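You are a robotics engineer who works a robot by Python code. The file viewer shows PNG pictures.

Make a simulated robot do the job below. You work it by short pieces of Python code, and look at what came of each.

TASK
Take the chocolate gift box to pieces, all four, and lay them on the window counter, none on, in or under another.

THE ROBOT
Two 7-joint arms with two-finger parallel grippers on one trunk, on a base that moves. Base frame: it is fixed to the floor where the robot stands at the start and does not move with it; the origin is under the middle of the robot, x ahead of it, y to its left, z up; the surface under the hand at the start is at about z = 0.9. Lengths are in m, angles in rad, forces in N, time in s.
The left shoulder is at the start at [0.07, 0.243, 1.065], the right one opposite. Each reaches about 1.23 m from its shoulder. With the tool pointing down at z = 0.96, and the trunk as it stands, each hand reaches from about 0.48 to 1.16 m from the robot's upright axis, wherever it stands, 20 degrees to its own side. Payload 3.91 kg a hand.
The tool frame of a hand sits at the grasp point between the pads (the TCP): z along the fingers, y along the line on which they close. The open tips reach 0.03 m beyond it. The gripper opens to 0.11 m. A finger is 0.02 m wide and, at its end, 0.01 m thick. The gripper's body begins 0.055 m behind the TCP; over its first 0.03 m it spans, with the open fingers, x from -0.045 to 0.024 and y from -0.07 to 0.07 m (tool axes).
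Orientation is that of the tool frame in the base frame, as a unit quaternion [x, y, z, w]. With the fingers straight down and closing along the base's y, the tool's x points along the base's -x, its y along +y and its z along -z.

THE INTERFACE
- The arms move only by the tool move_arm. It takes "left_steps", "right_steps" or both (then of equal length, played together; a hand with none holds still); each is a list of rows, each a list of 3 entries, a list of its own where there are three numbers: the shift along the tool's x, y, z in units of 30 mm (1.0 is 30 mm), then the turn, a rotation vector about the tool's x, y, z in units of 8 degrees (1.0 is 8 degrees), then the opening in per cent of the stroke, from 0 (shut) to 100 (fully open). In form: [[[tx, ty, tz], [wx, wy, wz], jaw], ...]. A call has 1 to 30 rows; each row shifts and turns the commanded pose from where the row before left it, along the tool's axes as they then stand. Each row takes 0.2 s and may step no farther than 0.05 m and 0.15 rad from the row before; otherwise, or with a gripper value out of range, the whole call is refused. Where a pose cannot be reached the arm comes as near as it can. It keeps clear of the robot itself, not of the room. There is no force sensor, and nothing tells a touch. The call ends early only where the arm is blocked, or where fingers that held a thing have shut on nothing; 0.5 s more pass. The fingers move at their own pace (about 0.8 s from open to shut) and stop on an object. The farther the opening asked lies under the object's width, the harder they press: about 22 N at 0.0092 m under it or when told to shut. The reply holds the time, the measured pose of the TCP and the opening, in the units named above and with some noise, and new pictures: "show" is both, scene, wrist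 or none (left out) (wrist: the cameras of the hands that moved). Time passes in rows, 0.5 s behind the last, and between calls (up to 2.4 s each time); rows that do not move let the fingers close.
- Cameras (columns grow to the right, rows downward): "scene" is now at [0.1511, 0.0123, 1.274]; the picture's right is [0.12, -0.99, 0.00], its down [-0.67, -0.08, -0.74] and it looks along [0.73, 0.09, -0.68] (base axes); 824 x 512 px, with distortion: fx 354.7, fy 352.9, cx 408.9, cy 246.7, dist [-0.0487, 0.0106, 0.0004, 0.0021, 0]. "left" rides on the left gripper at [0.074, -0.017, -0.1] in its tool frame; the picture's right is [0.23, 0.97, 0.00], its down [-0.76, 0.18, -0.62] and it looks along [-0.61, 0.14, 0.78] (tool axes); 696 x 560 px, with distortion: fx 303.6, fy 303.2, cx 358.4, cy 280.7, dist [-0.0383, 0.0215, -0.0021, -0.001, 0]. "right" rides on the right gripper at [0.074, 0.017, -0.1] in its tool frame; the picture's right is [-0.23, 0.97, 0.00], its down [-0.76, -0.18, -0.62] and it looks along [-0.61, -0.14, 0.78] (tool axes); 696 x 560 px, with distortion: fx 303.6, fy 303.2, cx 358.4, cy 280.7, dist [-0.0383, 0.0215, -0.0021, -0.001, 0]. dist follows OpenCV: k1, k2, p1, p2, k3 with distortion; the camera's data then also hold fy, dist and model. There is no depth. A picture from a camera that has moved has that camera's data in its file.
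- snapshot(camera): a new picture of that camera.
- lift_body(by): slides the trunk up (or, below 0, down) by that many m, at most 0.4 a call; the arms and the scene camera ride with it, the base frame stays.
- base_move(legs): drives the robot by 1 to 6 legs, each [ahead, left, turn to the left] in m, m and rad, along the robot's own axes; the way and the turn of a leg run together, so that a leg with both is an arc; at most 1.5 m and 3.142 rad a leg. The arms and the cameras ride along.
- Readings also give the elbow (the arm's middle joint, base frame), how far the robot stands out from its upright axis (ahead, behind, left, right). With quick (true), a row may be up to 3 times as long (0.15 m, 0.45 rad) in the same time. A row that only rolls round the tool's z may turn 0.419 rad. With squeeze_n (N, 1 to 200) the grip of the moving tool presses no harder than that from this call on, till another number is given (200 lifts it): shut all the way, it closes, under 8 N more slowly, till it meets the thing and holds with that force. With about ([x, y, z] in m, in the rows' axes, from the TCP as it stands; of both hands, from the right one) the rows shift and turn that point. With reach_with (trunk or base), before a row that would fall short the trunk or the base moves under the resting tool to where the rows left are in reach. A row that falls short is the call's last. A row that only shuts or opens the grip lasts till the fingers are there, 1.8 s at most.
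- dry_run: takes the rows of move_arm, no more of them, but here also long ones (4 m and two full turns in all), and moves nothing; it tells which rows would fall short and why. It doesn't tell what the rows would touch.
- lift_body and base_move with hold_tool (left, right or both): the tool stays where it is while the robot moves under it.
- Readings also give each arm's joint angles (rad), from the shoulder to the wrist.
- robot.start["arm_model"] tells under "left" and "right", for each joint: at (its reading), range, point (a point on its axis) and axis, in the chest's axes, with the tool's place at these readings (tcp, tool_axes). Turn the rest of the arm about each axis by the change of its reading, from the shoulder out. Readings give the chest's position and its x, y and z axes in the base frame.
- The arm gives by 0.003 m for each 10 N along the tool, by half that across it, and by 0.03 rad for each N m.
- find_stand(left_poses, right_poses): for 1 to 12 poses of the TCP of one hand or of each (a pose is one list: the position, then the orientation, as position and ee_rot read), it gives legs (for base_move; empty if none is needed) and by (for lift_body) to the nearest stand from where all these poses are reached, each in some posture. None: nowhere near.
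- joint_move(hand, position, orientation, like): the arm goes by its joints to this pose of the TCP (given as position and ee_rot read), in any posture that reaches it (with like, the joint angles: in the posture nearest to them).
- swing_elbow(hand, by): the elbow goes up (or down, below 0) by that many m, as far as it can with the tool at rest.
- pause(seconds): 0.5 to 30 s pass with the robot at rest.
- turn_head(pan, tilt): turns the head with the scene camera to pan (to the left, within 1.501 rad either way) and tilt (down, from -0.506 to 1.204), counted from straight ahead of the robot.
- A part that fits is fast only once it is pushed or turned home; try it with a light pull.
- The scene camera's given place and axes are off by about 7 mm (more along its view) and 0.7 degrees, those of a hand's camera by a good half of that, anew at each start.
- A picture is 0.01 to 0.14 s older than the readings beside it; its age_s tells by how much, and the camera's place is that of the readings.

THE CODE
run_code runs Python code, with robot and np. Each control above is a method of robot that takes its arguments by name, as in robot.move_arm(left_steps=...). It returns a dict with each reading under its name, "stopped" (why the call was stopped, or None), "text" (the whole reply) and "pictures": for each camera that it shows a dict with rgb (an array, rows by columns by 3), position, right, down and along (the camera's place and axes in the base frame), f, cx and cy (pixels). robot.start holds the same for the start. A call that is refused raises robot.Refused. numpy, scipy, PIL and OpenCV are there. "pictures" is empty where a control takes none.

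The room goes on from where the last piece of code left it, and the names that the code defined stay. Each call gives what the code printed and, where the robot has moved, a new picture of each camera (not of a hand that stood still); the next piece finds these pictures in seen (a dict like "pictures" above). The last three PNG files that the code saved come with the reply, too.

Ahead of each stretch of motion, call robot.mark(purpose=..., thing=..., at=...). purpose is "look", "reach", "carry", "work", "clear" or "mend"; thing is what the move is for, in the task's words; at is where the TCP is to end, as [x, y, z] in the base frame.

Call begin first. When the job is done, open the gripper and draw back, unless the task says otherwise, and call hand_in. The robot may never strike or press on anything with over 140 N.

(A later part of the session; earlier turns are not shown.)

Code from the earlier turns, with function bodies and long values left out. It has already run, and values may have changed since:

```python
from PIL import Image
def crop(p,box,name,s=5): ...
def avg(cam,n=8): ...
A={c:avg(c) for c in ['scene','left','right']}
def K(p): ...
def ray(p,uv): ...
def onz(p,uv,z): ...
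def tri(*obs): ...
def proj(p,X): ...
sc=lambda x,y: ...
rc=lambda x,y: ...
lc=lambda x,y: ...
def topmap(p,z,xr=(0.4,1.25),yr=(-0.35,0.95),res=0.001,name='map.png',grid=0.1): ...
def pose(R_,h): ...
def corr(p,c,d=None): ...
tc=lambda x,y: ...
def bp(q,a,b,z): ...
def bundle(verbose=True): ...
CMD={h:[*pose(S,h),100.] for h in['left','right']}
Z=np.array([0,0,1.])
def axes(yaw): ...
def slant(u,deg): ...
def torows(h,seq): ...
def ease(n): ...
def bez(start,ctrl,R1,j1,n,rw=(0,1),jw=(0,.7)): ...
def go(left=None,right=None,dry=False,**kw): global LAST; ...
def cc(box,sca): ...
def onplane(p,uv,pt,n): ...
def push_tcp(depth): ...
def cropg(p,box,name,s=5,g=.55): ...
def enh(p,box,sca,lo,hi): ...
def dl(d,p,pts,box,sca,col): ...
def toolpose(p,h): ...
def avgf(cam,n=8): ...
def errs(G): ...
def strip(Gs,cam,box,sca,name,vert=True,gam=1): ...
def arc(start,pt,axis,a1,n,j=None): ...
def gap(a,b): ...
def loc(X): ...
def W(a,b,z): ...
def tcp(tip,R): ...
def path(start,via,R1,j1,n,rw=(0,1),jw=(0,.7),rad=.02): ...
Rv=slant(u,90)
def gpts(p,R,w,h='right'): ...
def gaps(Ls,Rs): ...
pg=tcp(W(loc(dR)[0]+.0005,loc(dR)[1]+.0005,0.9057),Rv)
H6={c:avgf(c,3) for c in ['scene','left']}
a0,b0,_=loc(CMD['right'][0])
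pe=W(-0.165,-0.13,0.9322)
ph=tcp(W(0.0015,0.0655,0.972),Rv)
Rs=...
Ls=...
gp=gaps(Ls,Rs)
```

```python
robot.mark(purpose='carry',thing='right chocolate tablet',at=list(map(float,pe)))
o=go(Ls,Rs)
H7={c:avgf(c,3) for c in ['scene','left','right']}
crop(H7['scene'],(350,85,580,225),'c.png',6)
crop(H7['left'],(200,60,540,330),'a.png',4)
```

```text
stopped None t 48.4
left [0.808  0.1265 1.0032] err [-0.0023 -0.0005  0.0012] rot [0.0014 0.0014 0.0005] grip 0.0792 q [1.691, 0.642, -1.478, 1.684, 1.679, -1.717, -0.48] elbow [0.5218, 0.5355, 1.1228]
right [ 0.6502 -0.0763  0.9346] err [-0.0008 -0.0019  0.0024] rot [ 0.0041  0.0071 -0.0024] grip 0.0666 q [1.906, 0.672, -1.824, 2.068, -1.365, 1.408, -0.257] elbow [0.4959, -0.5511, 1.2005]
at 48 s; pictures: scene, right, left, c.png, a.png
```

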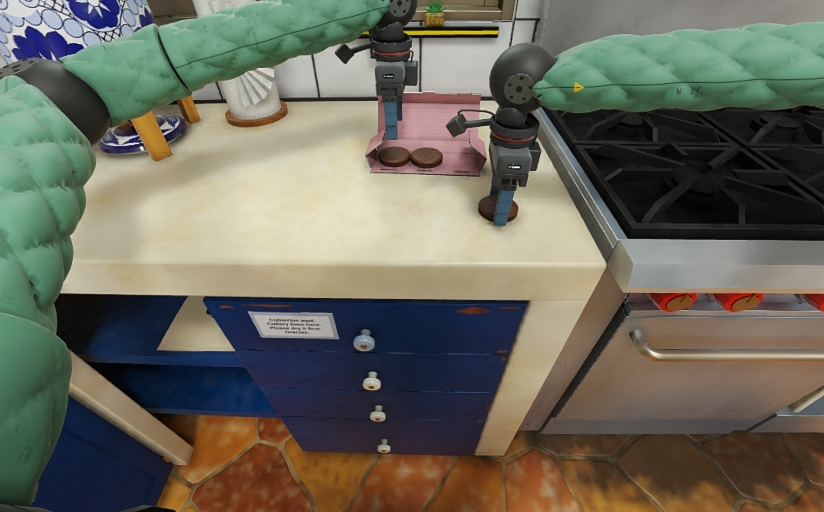

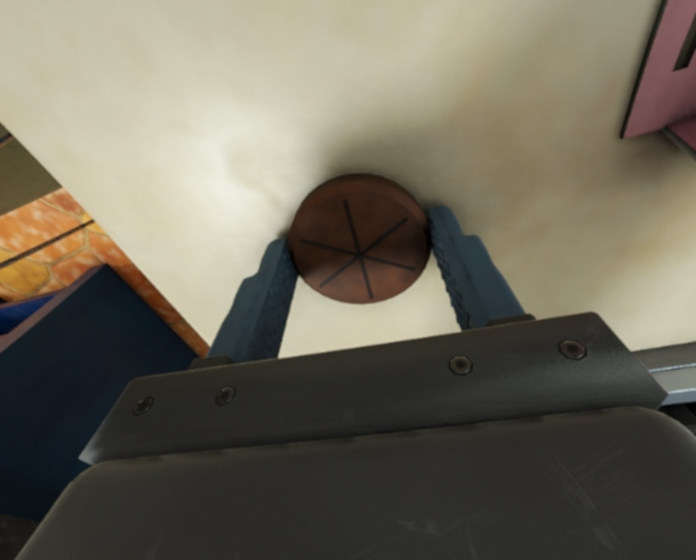

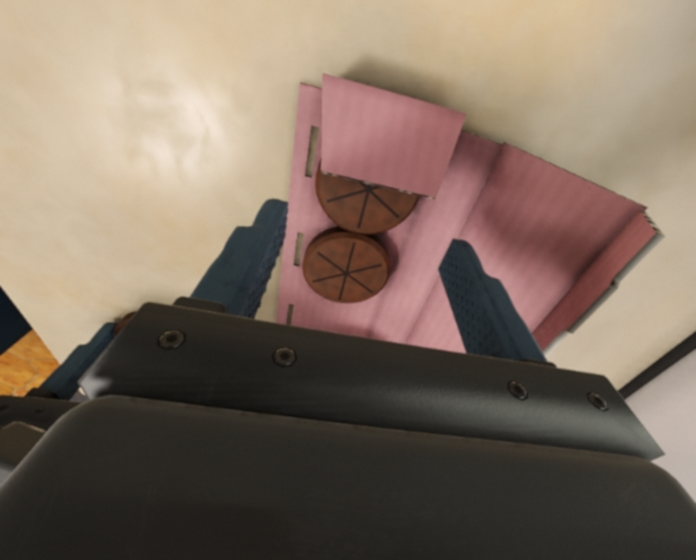

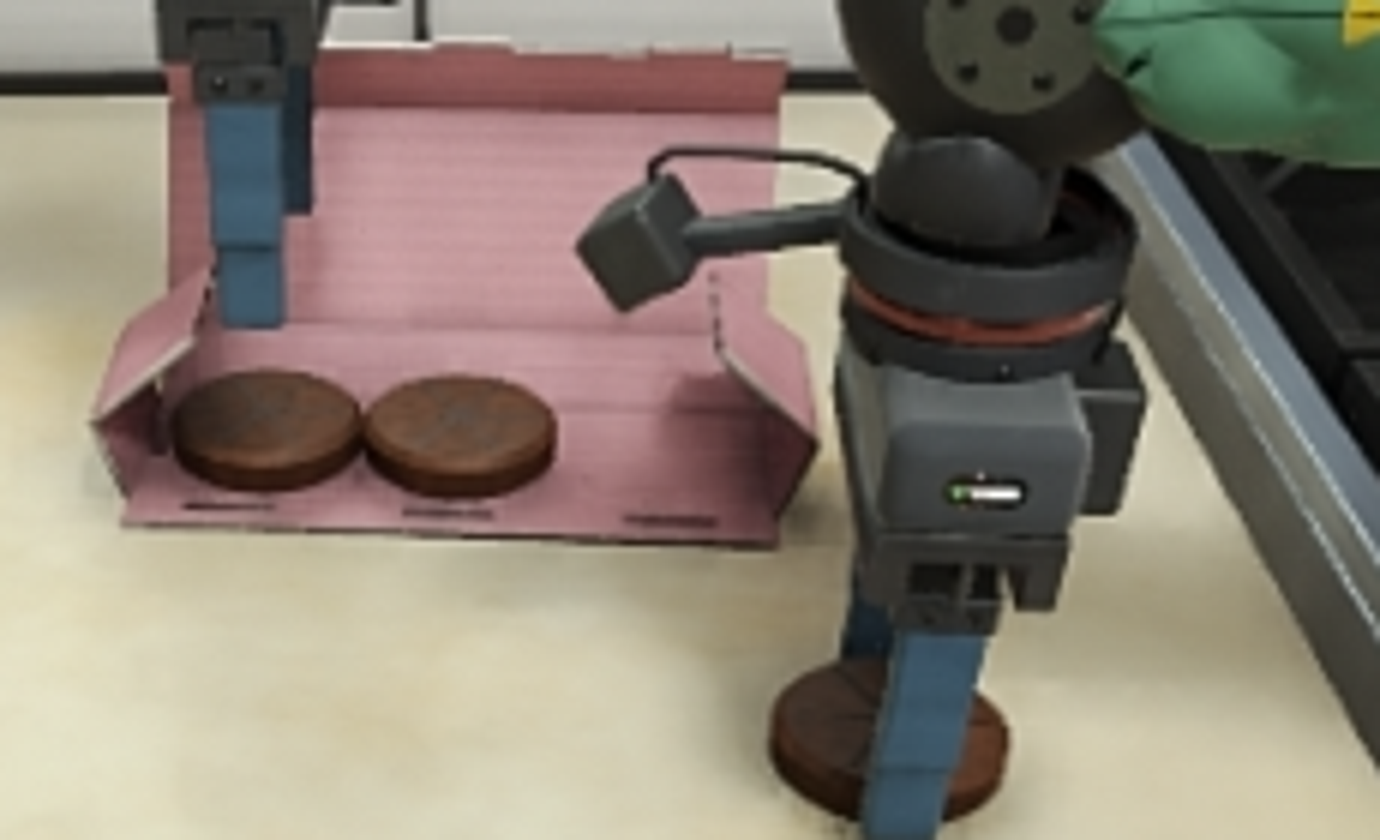

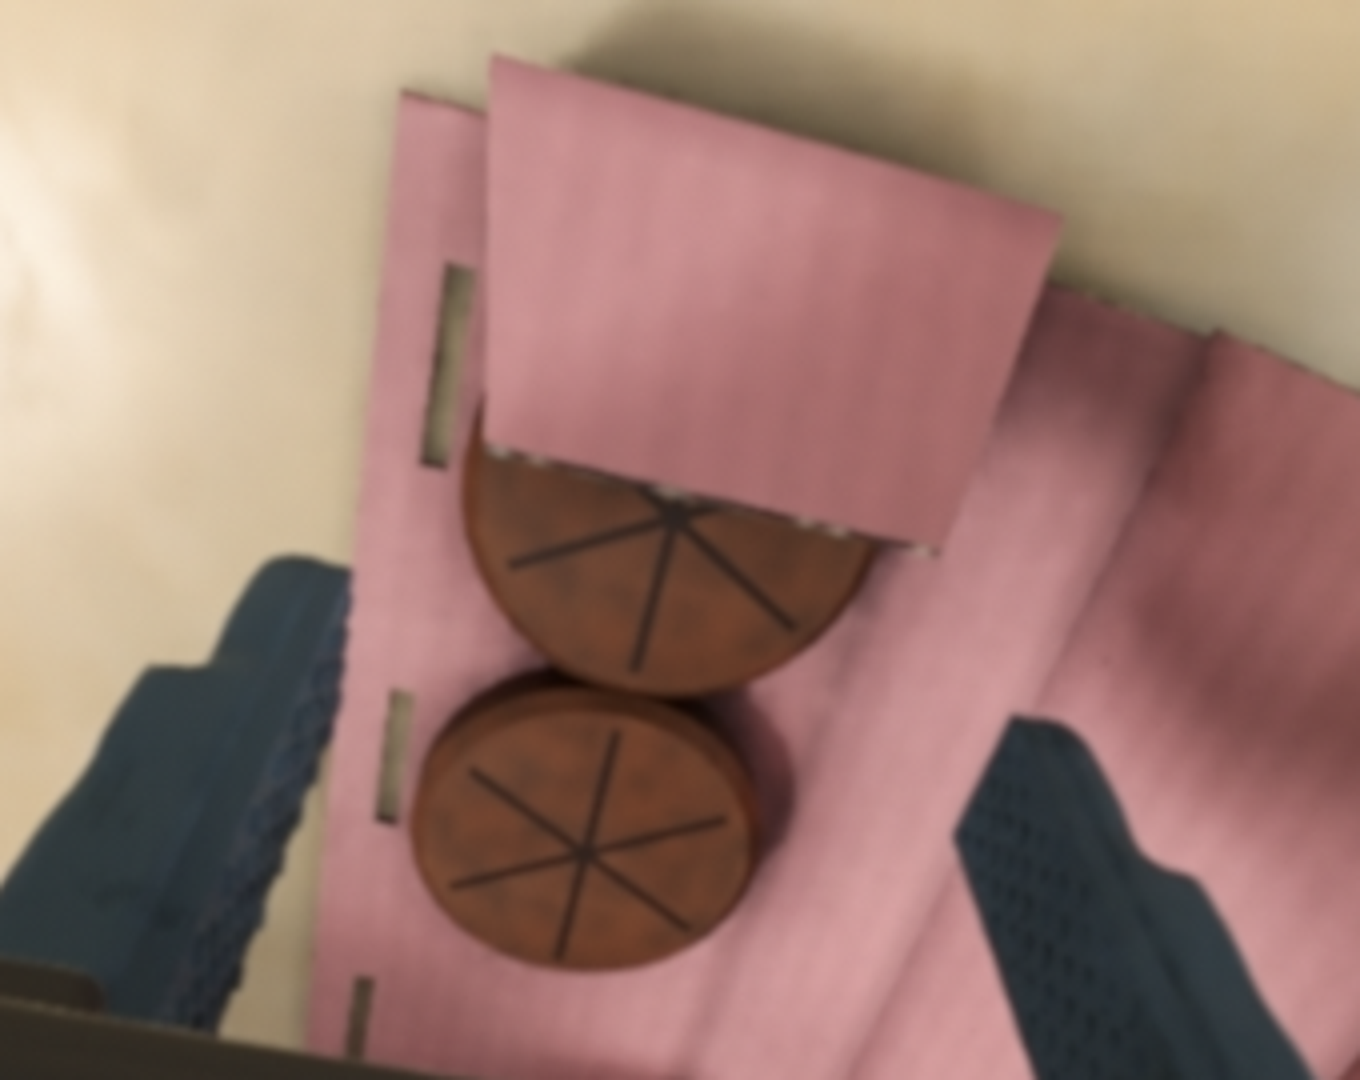

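```python
lg=corr(H7['left'],'left');g4=cc((200,60),4)
dL=onz(lg,g4(675,515),.9185);dM2=onz(lg,g4(585,853),.9185);pt,_=toolpose(H7['left'],'left')
print(loc(dL),loc(dM2),loc(pt),loc(CMD['left'][0]),loc(onz(lg,g4(700,500),.962)))
aL,bL,_=loc(dL)-loc(pt)+loc(CMD['left'][0]);print(aL,bL)
assert abs(aL-.0015)<.004 and abs(bL-.066)<.004
pg=tcp(W(aL,bL-.0005,0.9057),Rv)
Ls=path(CMD['left'],[pg],Rv,71,7)+[(pg,Rv,0)]*5
p0=CMD['right'][0]
Rs=[(p0,Rv,74)]*3;Rs+=path(Rs[-1],[p0+Z*.035,W(-.125,-.11,1.0)],Rv,72,9,rad=.015)
print(gaps(Ls,Rs))
robot.mark(purpose='reach',thing='left chocolate tablet',at=list(map(float,pg)))
o=go(Ls,Rs,squeeze_n=10)
```

```text
[-0.      0.068   0.9185] [-0.0001  0.0001  0.9185] [-0.0005  0.0651  1.0032] [0.0015 0.0655 1.002 ] [-0.0028  0.0869  0.962 ]
0.0019535592228926433 0.06842524257170214
[0.104, 0.104, 0.105, 0.105, 0.105, 0.102, 0.097, 0.088, 0.078, 0.069, 0.062, 0.058]
stopped None t 51.2
left [0.8085 0.1286 0.9363] err [-0.0022 -0.0009  0.0006] rot [-0.0028 -0.0001  0.0033] grip 0.0668 q [1.625, 0.656, -1.511, 1.71, 1.62, -1.649, -0.478] elbow [0.5194, 0.5437, 1.0901]
right [ 0.6893 -0.0538  1.0003] err [-0.001  -0.0008  0.0003] rot [ 0.0043 -0.0042  0.0005] grip 0.0809 q [1.957, 0.613, -1.773, 1.944, -1.283, 1.475, -0.318] elbow [0.5005, -0.5226, 1.2329]
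at 51 s; pictures: scene, right, left
```

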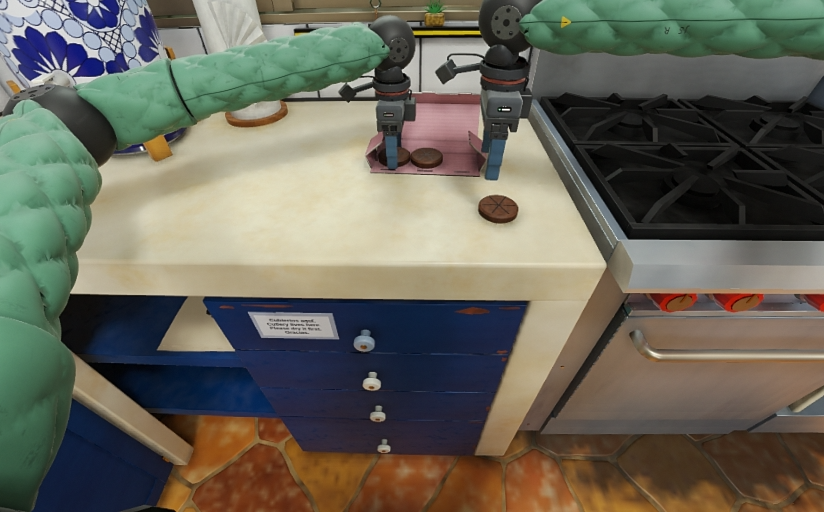

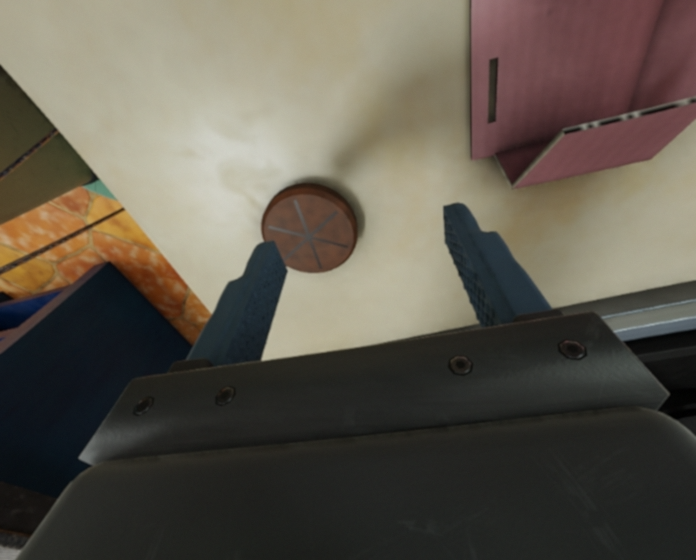

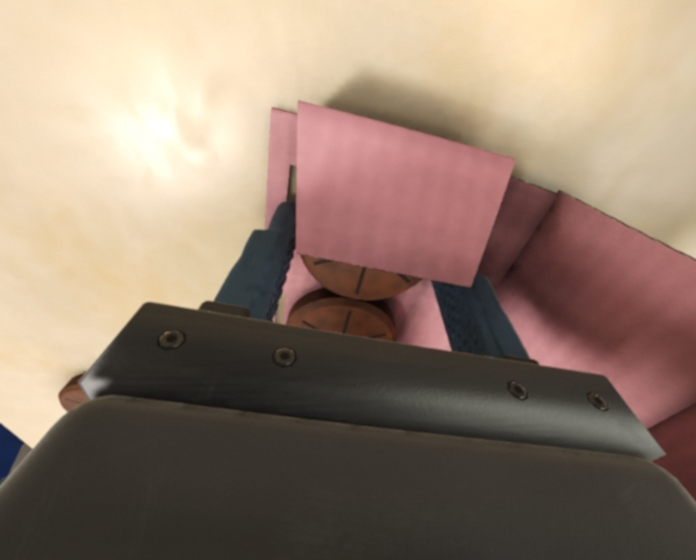

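```python
a0,b0,_=loc(CMD['left'][0])
pe=W(-0.165,0.13,0.9322)
Ls=path(CMD['left'],[W(a0,b0,.951),W(-.115,b0-.002,.955),W(-.165,.13,.953),pe],Rv,0,16,rad=[.012,.025,.018])
ph=tcp(W(0.0013,-0.0005,0.965),Rv)
Rs=path(CMD['right'],[W(-.03,-.1,1.022),W(0,-.02,1.018),ph],Rv,72,16,rad=[.04,.02])
gp=gaps(Ls,Rs);print(gp)
if min(gp)>.015:
    robot.mark(purpose='carry',thing='left chocolate tablet',at=list(map(float,pe)))
    o=go(Ls,Rs)
    H8={c:avgf(c,3) for c in ['right']}
    crop(H8['right'],(220,60,560,330),'a.png',4)
```

```text
[0.053, 0.043, 0.032, 0.031, 0.029, 0.026, 0.02, 0.024, 0.049, 0.056, 0.064, 0.073, 0.081, 0.087, 0.088, 0.086]
stopped None t 54.9
left [0.6395 0.1849 0.9336] err [-0.0021 -0.0005  0.0014] rot [-0.0029  0.0028  0.0005] grip 0.0668 q [1.62, 0.899, -1.487, 2.14, 1.651, -1.653, -0.288] elbow [0.4368, 0.6416, 1.0857]
right [0.8121 0.0597 0.9967] err [-0.0004 -0.0013  0.0017] rot [ 0.0029 -0.0028  0.0005] grip 0.0809 q [1.888, 0.337, -1.766, 1.539, -1.278, 1.487, -0.443] elbow [0.5687, -0.3877, 1.2209]
at 55 s; pictures: scene, right, left, a.png
```

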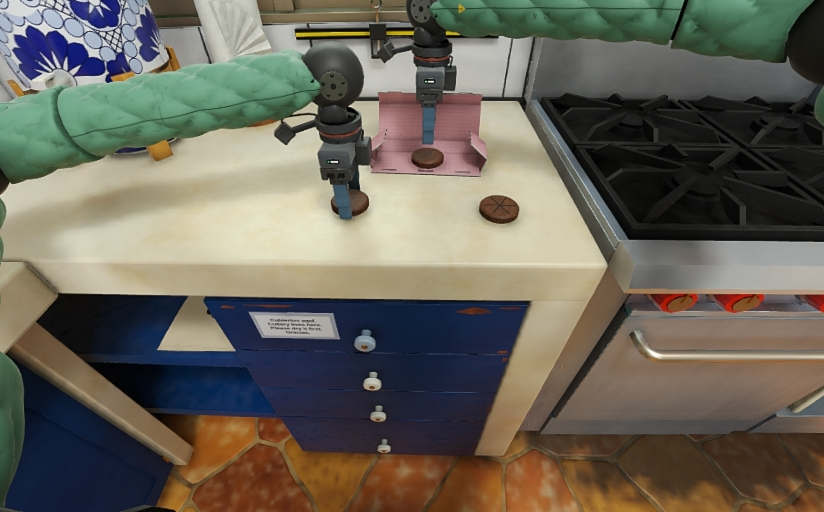

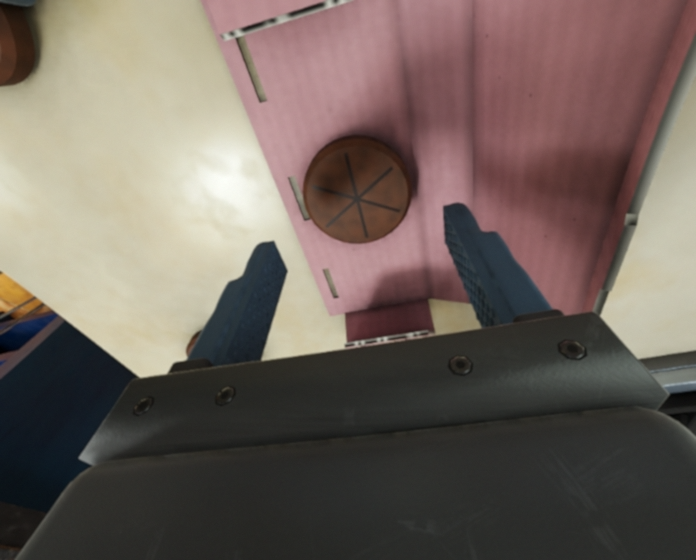

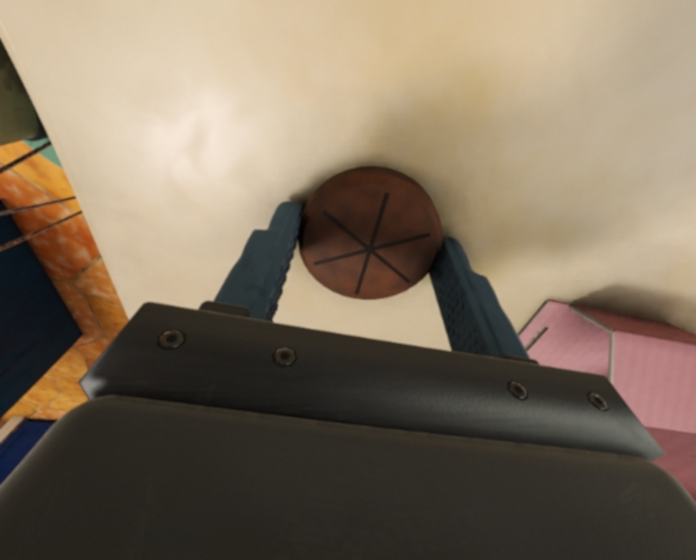

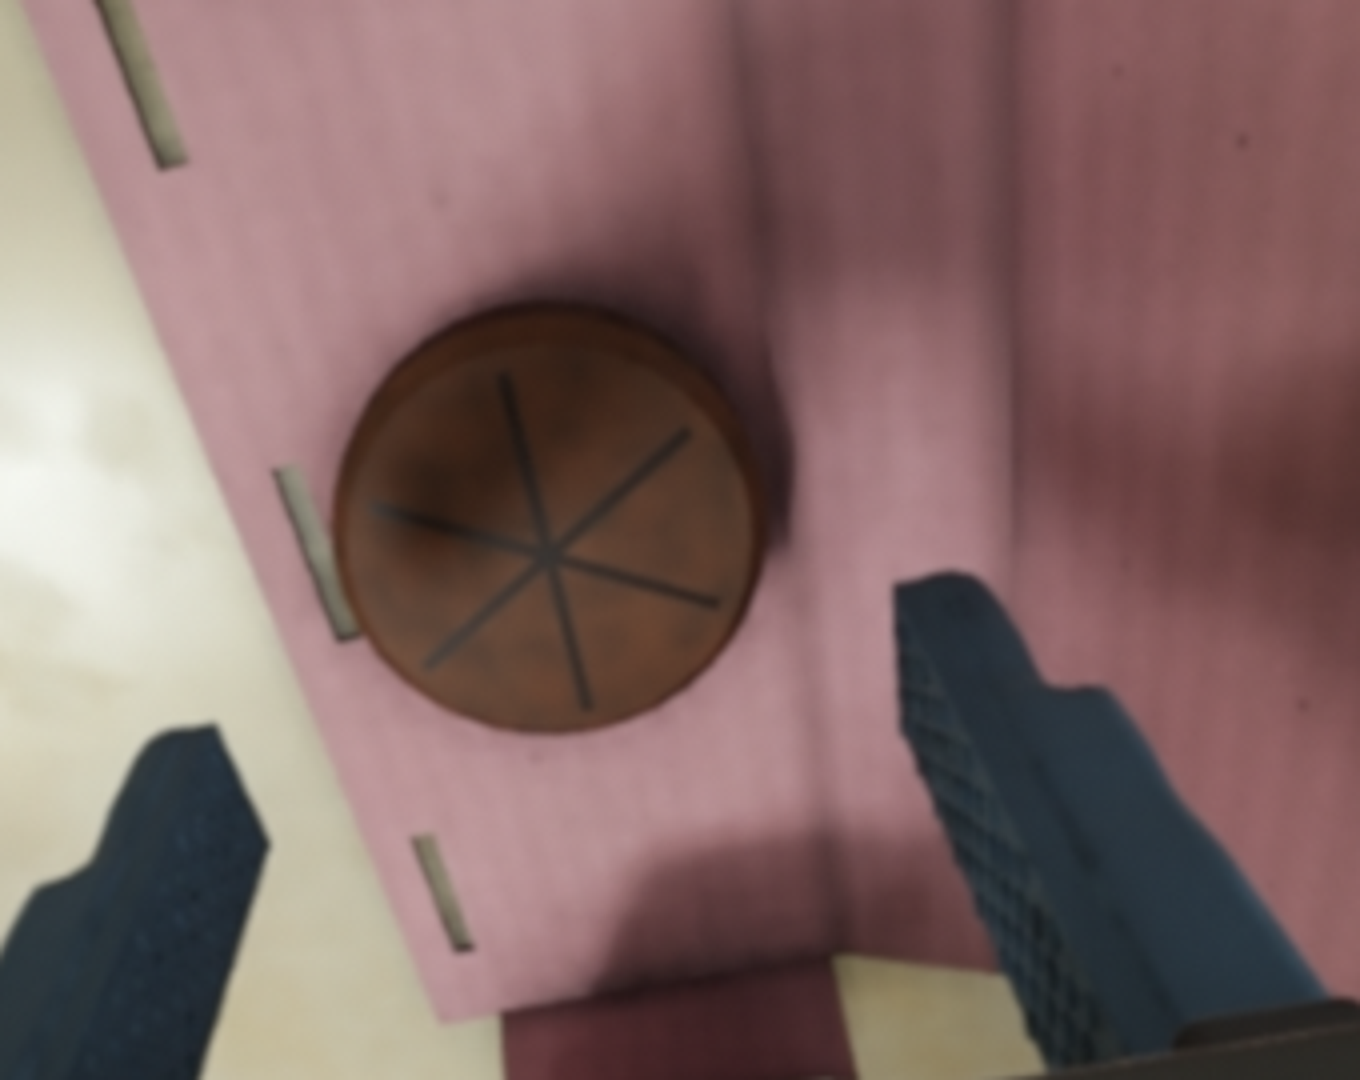

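```python
rg=corr(H8['right'],'right');g4=cc((220,60),4)
dM=onz(rg,g4(549,555),.9185);pt,_=toolpose(H8['right'],'right')
aM,bM,_=loc(dM)-loc(pt)+loc(CMD['right'][0]);print(aM,bM)
assert abs(aM)<.004 and abs(bM)<.004
pg=tcp(W(aM,bM,0.9057),Rv)
Rs=path(CMD['right'],[pg],Rv,71,7)+[(pg,Rv,0)]*6
p0=CMD['left'][0]
Ls=[(p0,Rv,76)]*3;Ls+=path(Ls[-1],[p0+Z*.05,np.array([.65,.32,1.07])],Rv,100,10,rad=.03)
print(gaps(Ls,Rs))
robot.mark(purpose='reach',thing='middle chocolate tablet',at=list(map(float,pg)))
o=go(Ls,Rs,squeeze_n=10)
```

```text
-2.4469937135599643e-05 0.000764281601443098
[0.086, 0.086, 0.086, 0.085, 0.085, 0.088, 0.097, 0.112, 0.127, 0.141, 0.155, 0.167, 0.175]
stopped None t 58.6
left [0.6486 0.3173 1.0712] err [-0.0014 -0.0027  0.0012] rot [-0.0015  0.0042  0.0005] grip 0.1076 q [1.765, 1.077, -1.386, 2.046, 1.815, -1.838, -0.525] elbow [0.35, 0.7031, 1.1281]
right [0.8122 0.0612 0.9361] err [ 0.0011 -0.0011  0.0004] rot [ 0.0014  0.0014 -0.0024] grip 0.0666 q [1.831, 0.337, -1.794, 1.559, -1.33, 1.436, -0.428] elbow [0.5757, -0.3862, 1.1933]
at 59 s; pictures: scene, right, left
```

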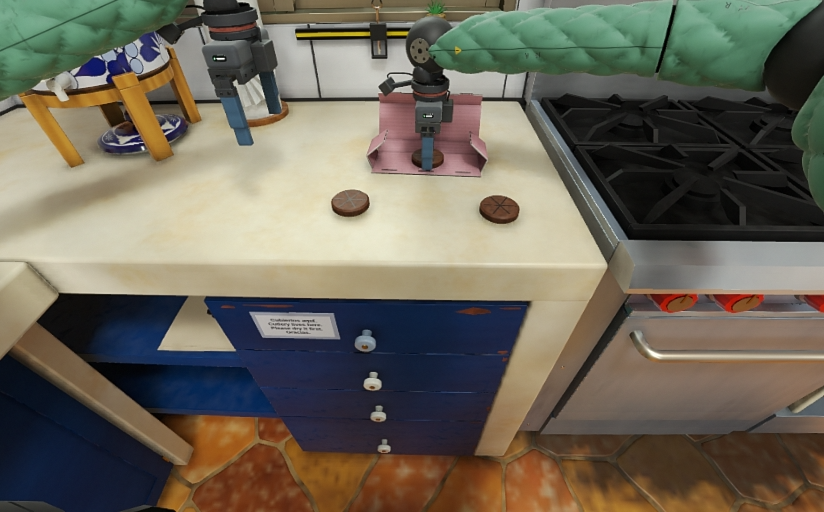

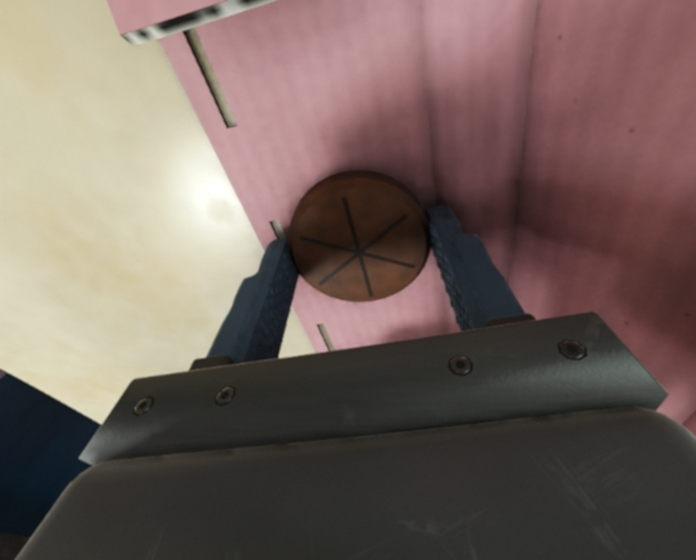

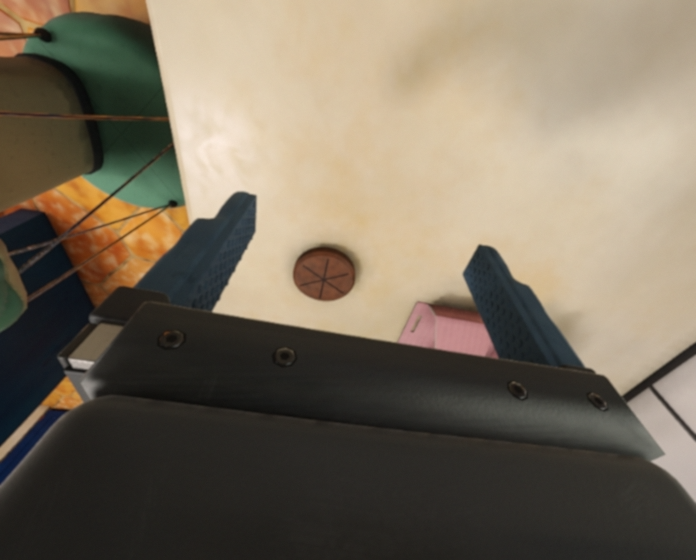

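```python
a0,b0,_=loc(CMD['right'][0])
pe=W(-0.165,0.0,0.9322)
Rs=path(CMD['right'],[W(a0,b0,.978),W(-.165,0,.978),pe],Rv,0,15,rad=[.022,.035])
robot.mark(purpose='carry',thing='middle chocolate tablet',at=list(map(float,pe)))
o=go(right=Rs)
```

```text
stopped None t 62.0
right [0.6456 0.055  0.9333] err [-0.0007 -0.0005  0.0011] rot [ 0.0014  0.0014 -0.0024] grip 0.0666 q [1.894, 0.428, -1.801, 1.962, -1.337, 1.375, -0.129] elbow [0.555, -0.4347, 1.2166]
at 62 s; pictures: scene, right
```

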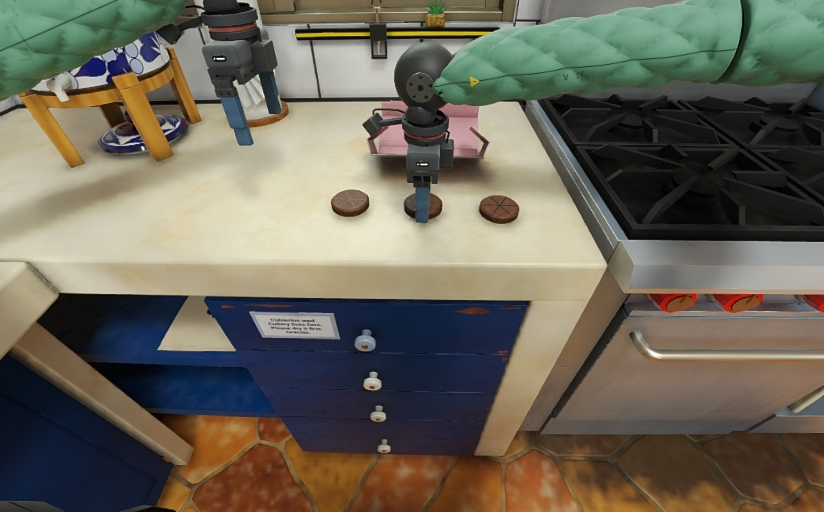

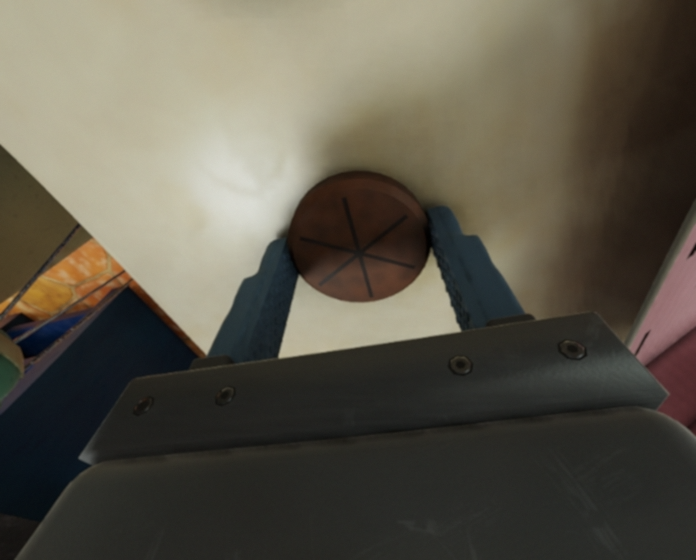

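```python
p0=CMD['right'][0];pe=np.array([.65,-.14,1.08])
Rs=[(p0,Rv,76)];Rs+=path(Rs[-1],[p0+Z*.055,pe],Rv,100,12,rad=.035)
robot.mark(purpose='clear',thing='middle chocolate tablet',at=list(map(float,pe)))
o=go(right=Rs)
H9={c:avgf(c,6) for c in ['scene','left']}
crop(H9['scene'],(310,80,540,235),'c.png',6)
Image.fromarray(np.concatenate([A['scene']['rgb'][:330],H9['scene']['rgb'][:330]],0)).resize((1400,1120),Image.BICUBIC).save('a.png')
```

```text
stopped None t 65.3
right [ 0.6485 -0.1421  1.0795] err [-0.0015 -0.0021 -0.0005] rot [-0.0001  0.0028  0.0033] grip 0.1096 q [2.056, 0.785, -1.724, 2.026, -1.189, 1.593, -0.389] elbow [0.4351, -0.5975, 1.25]
at 65 s; pictures: scene, right, c.png, a.png
```

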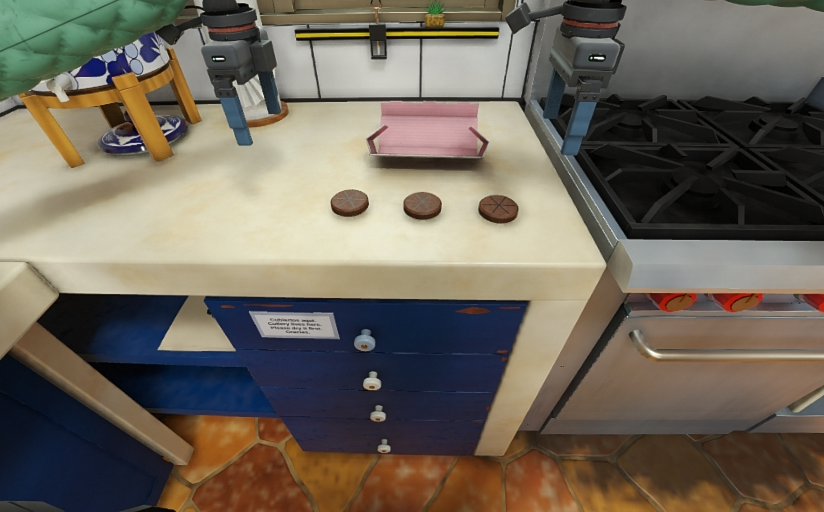

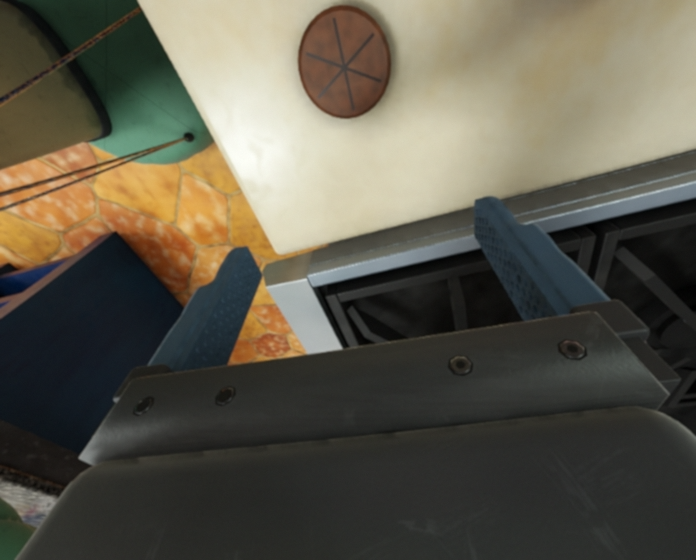

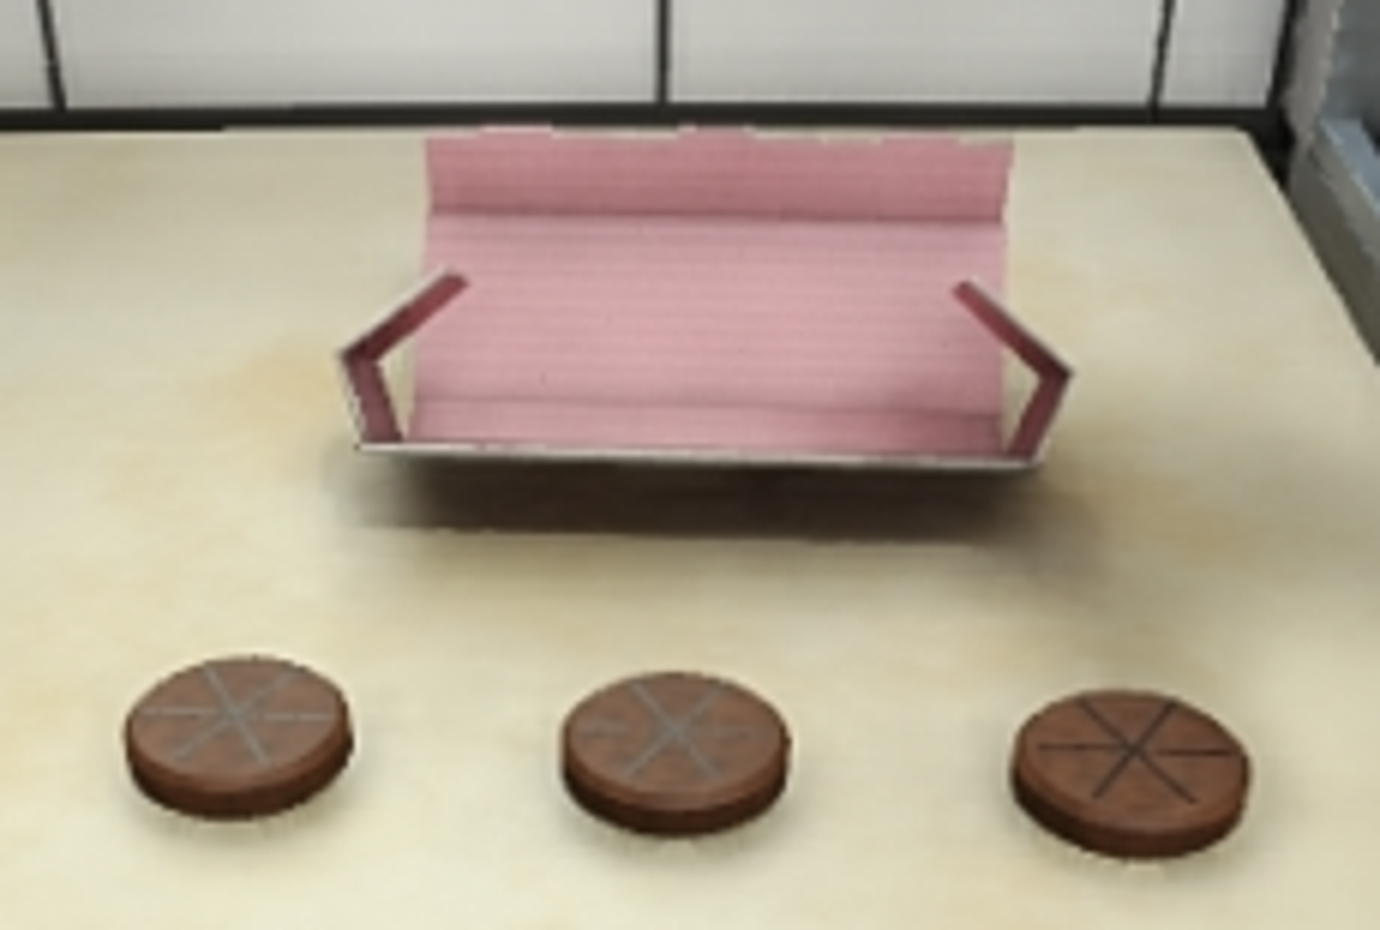

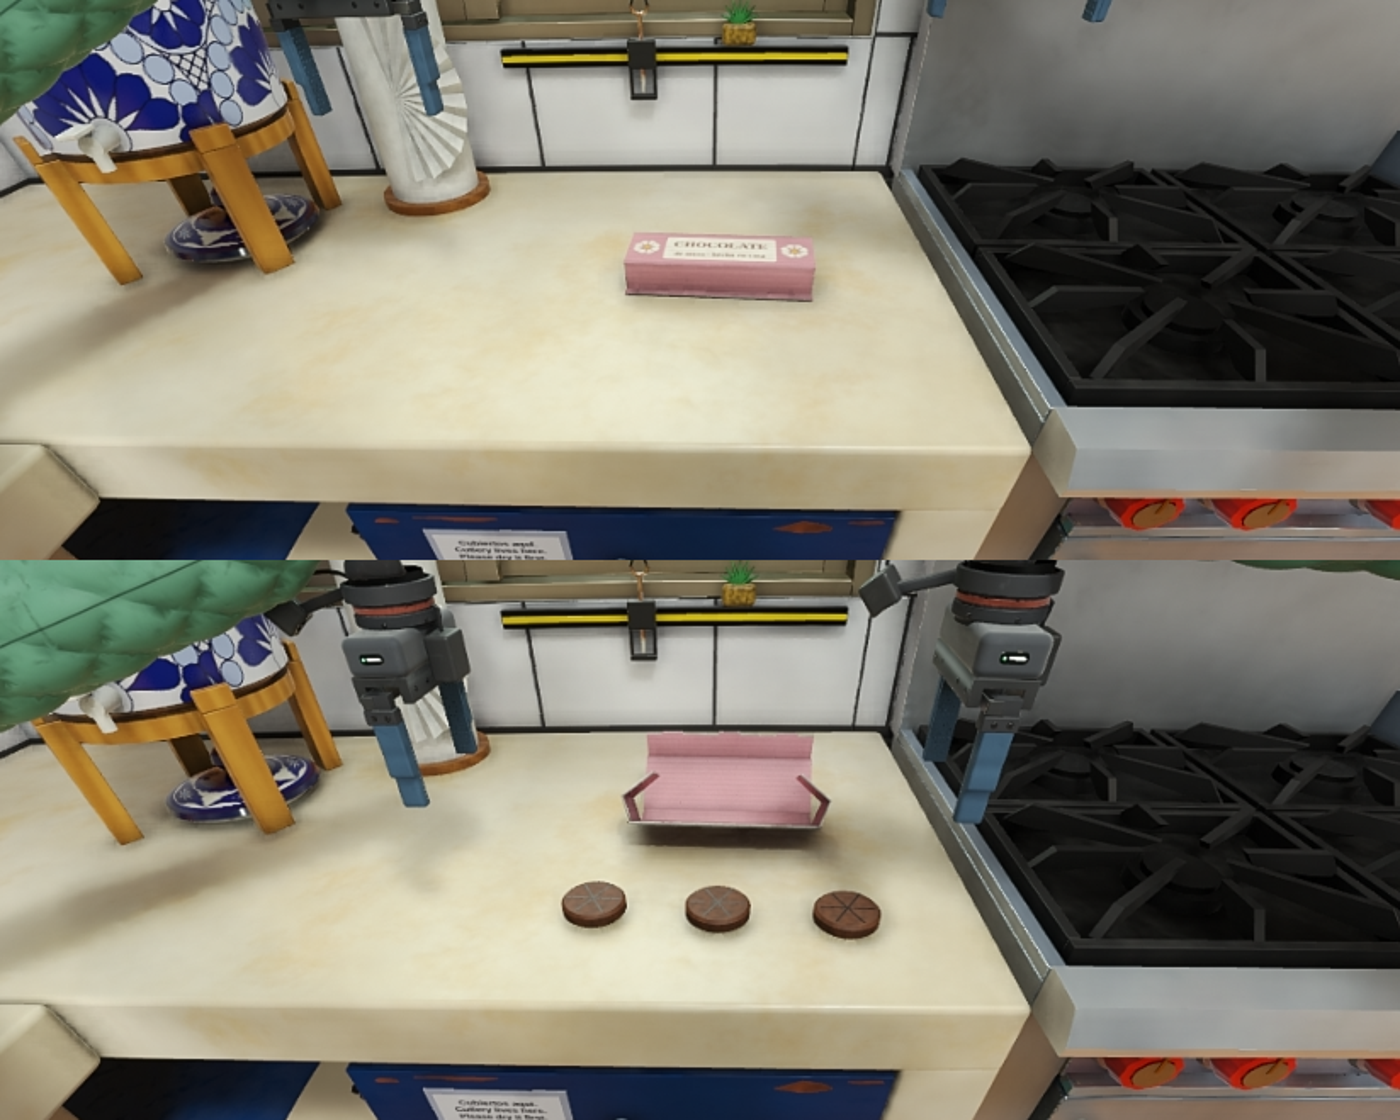

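Request:
hand_in()

```text
Handed in.
```

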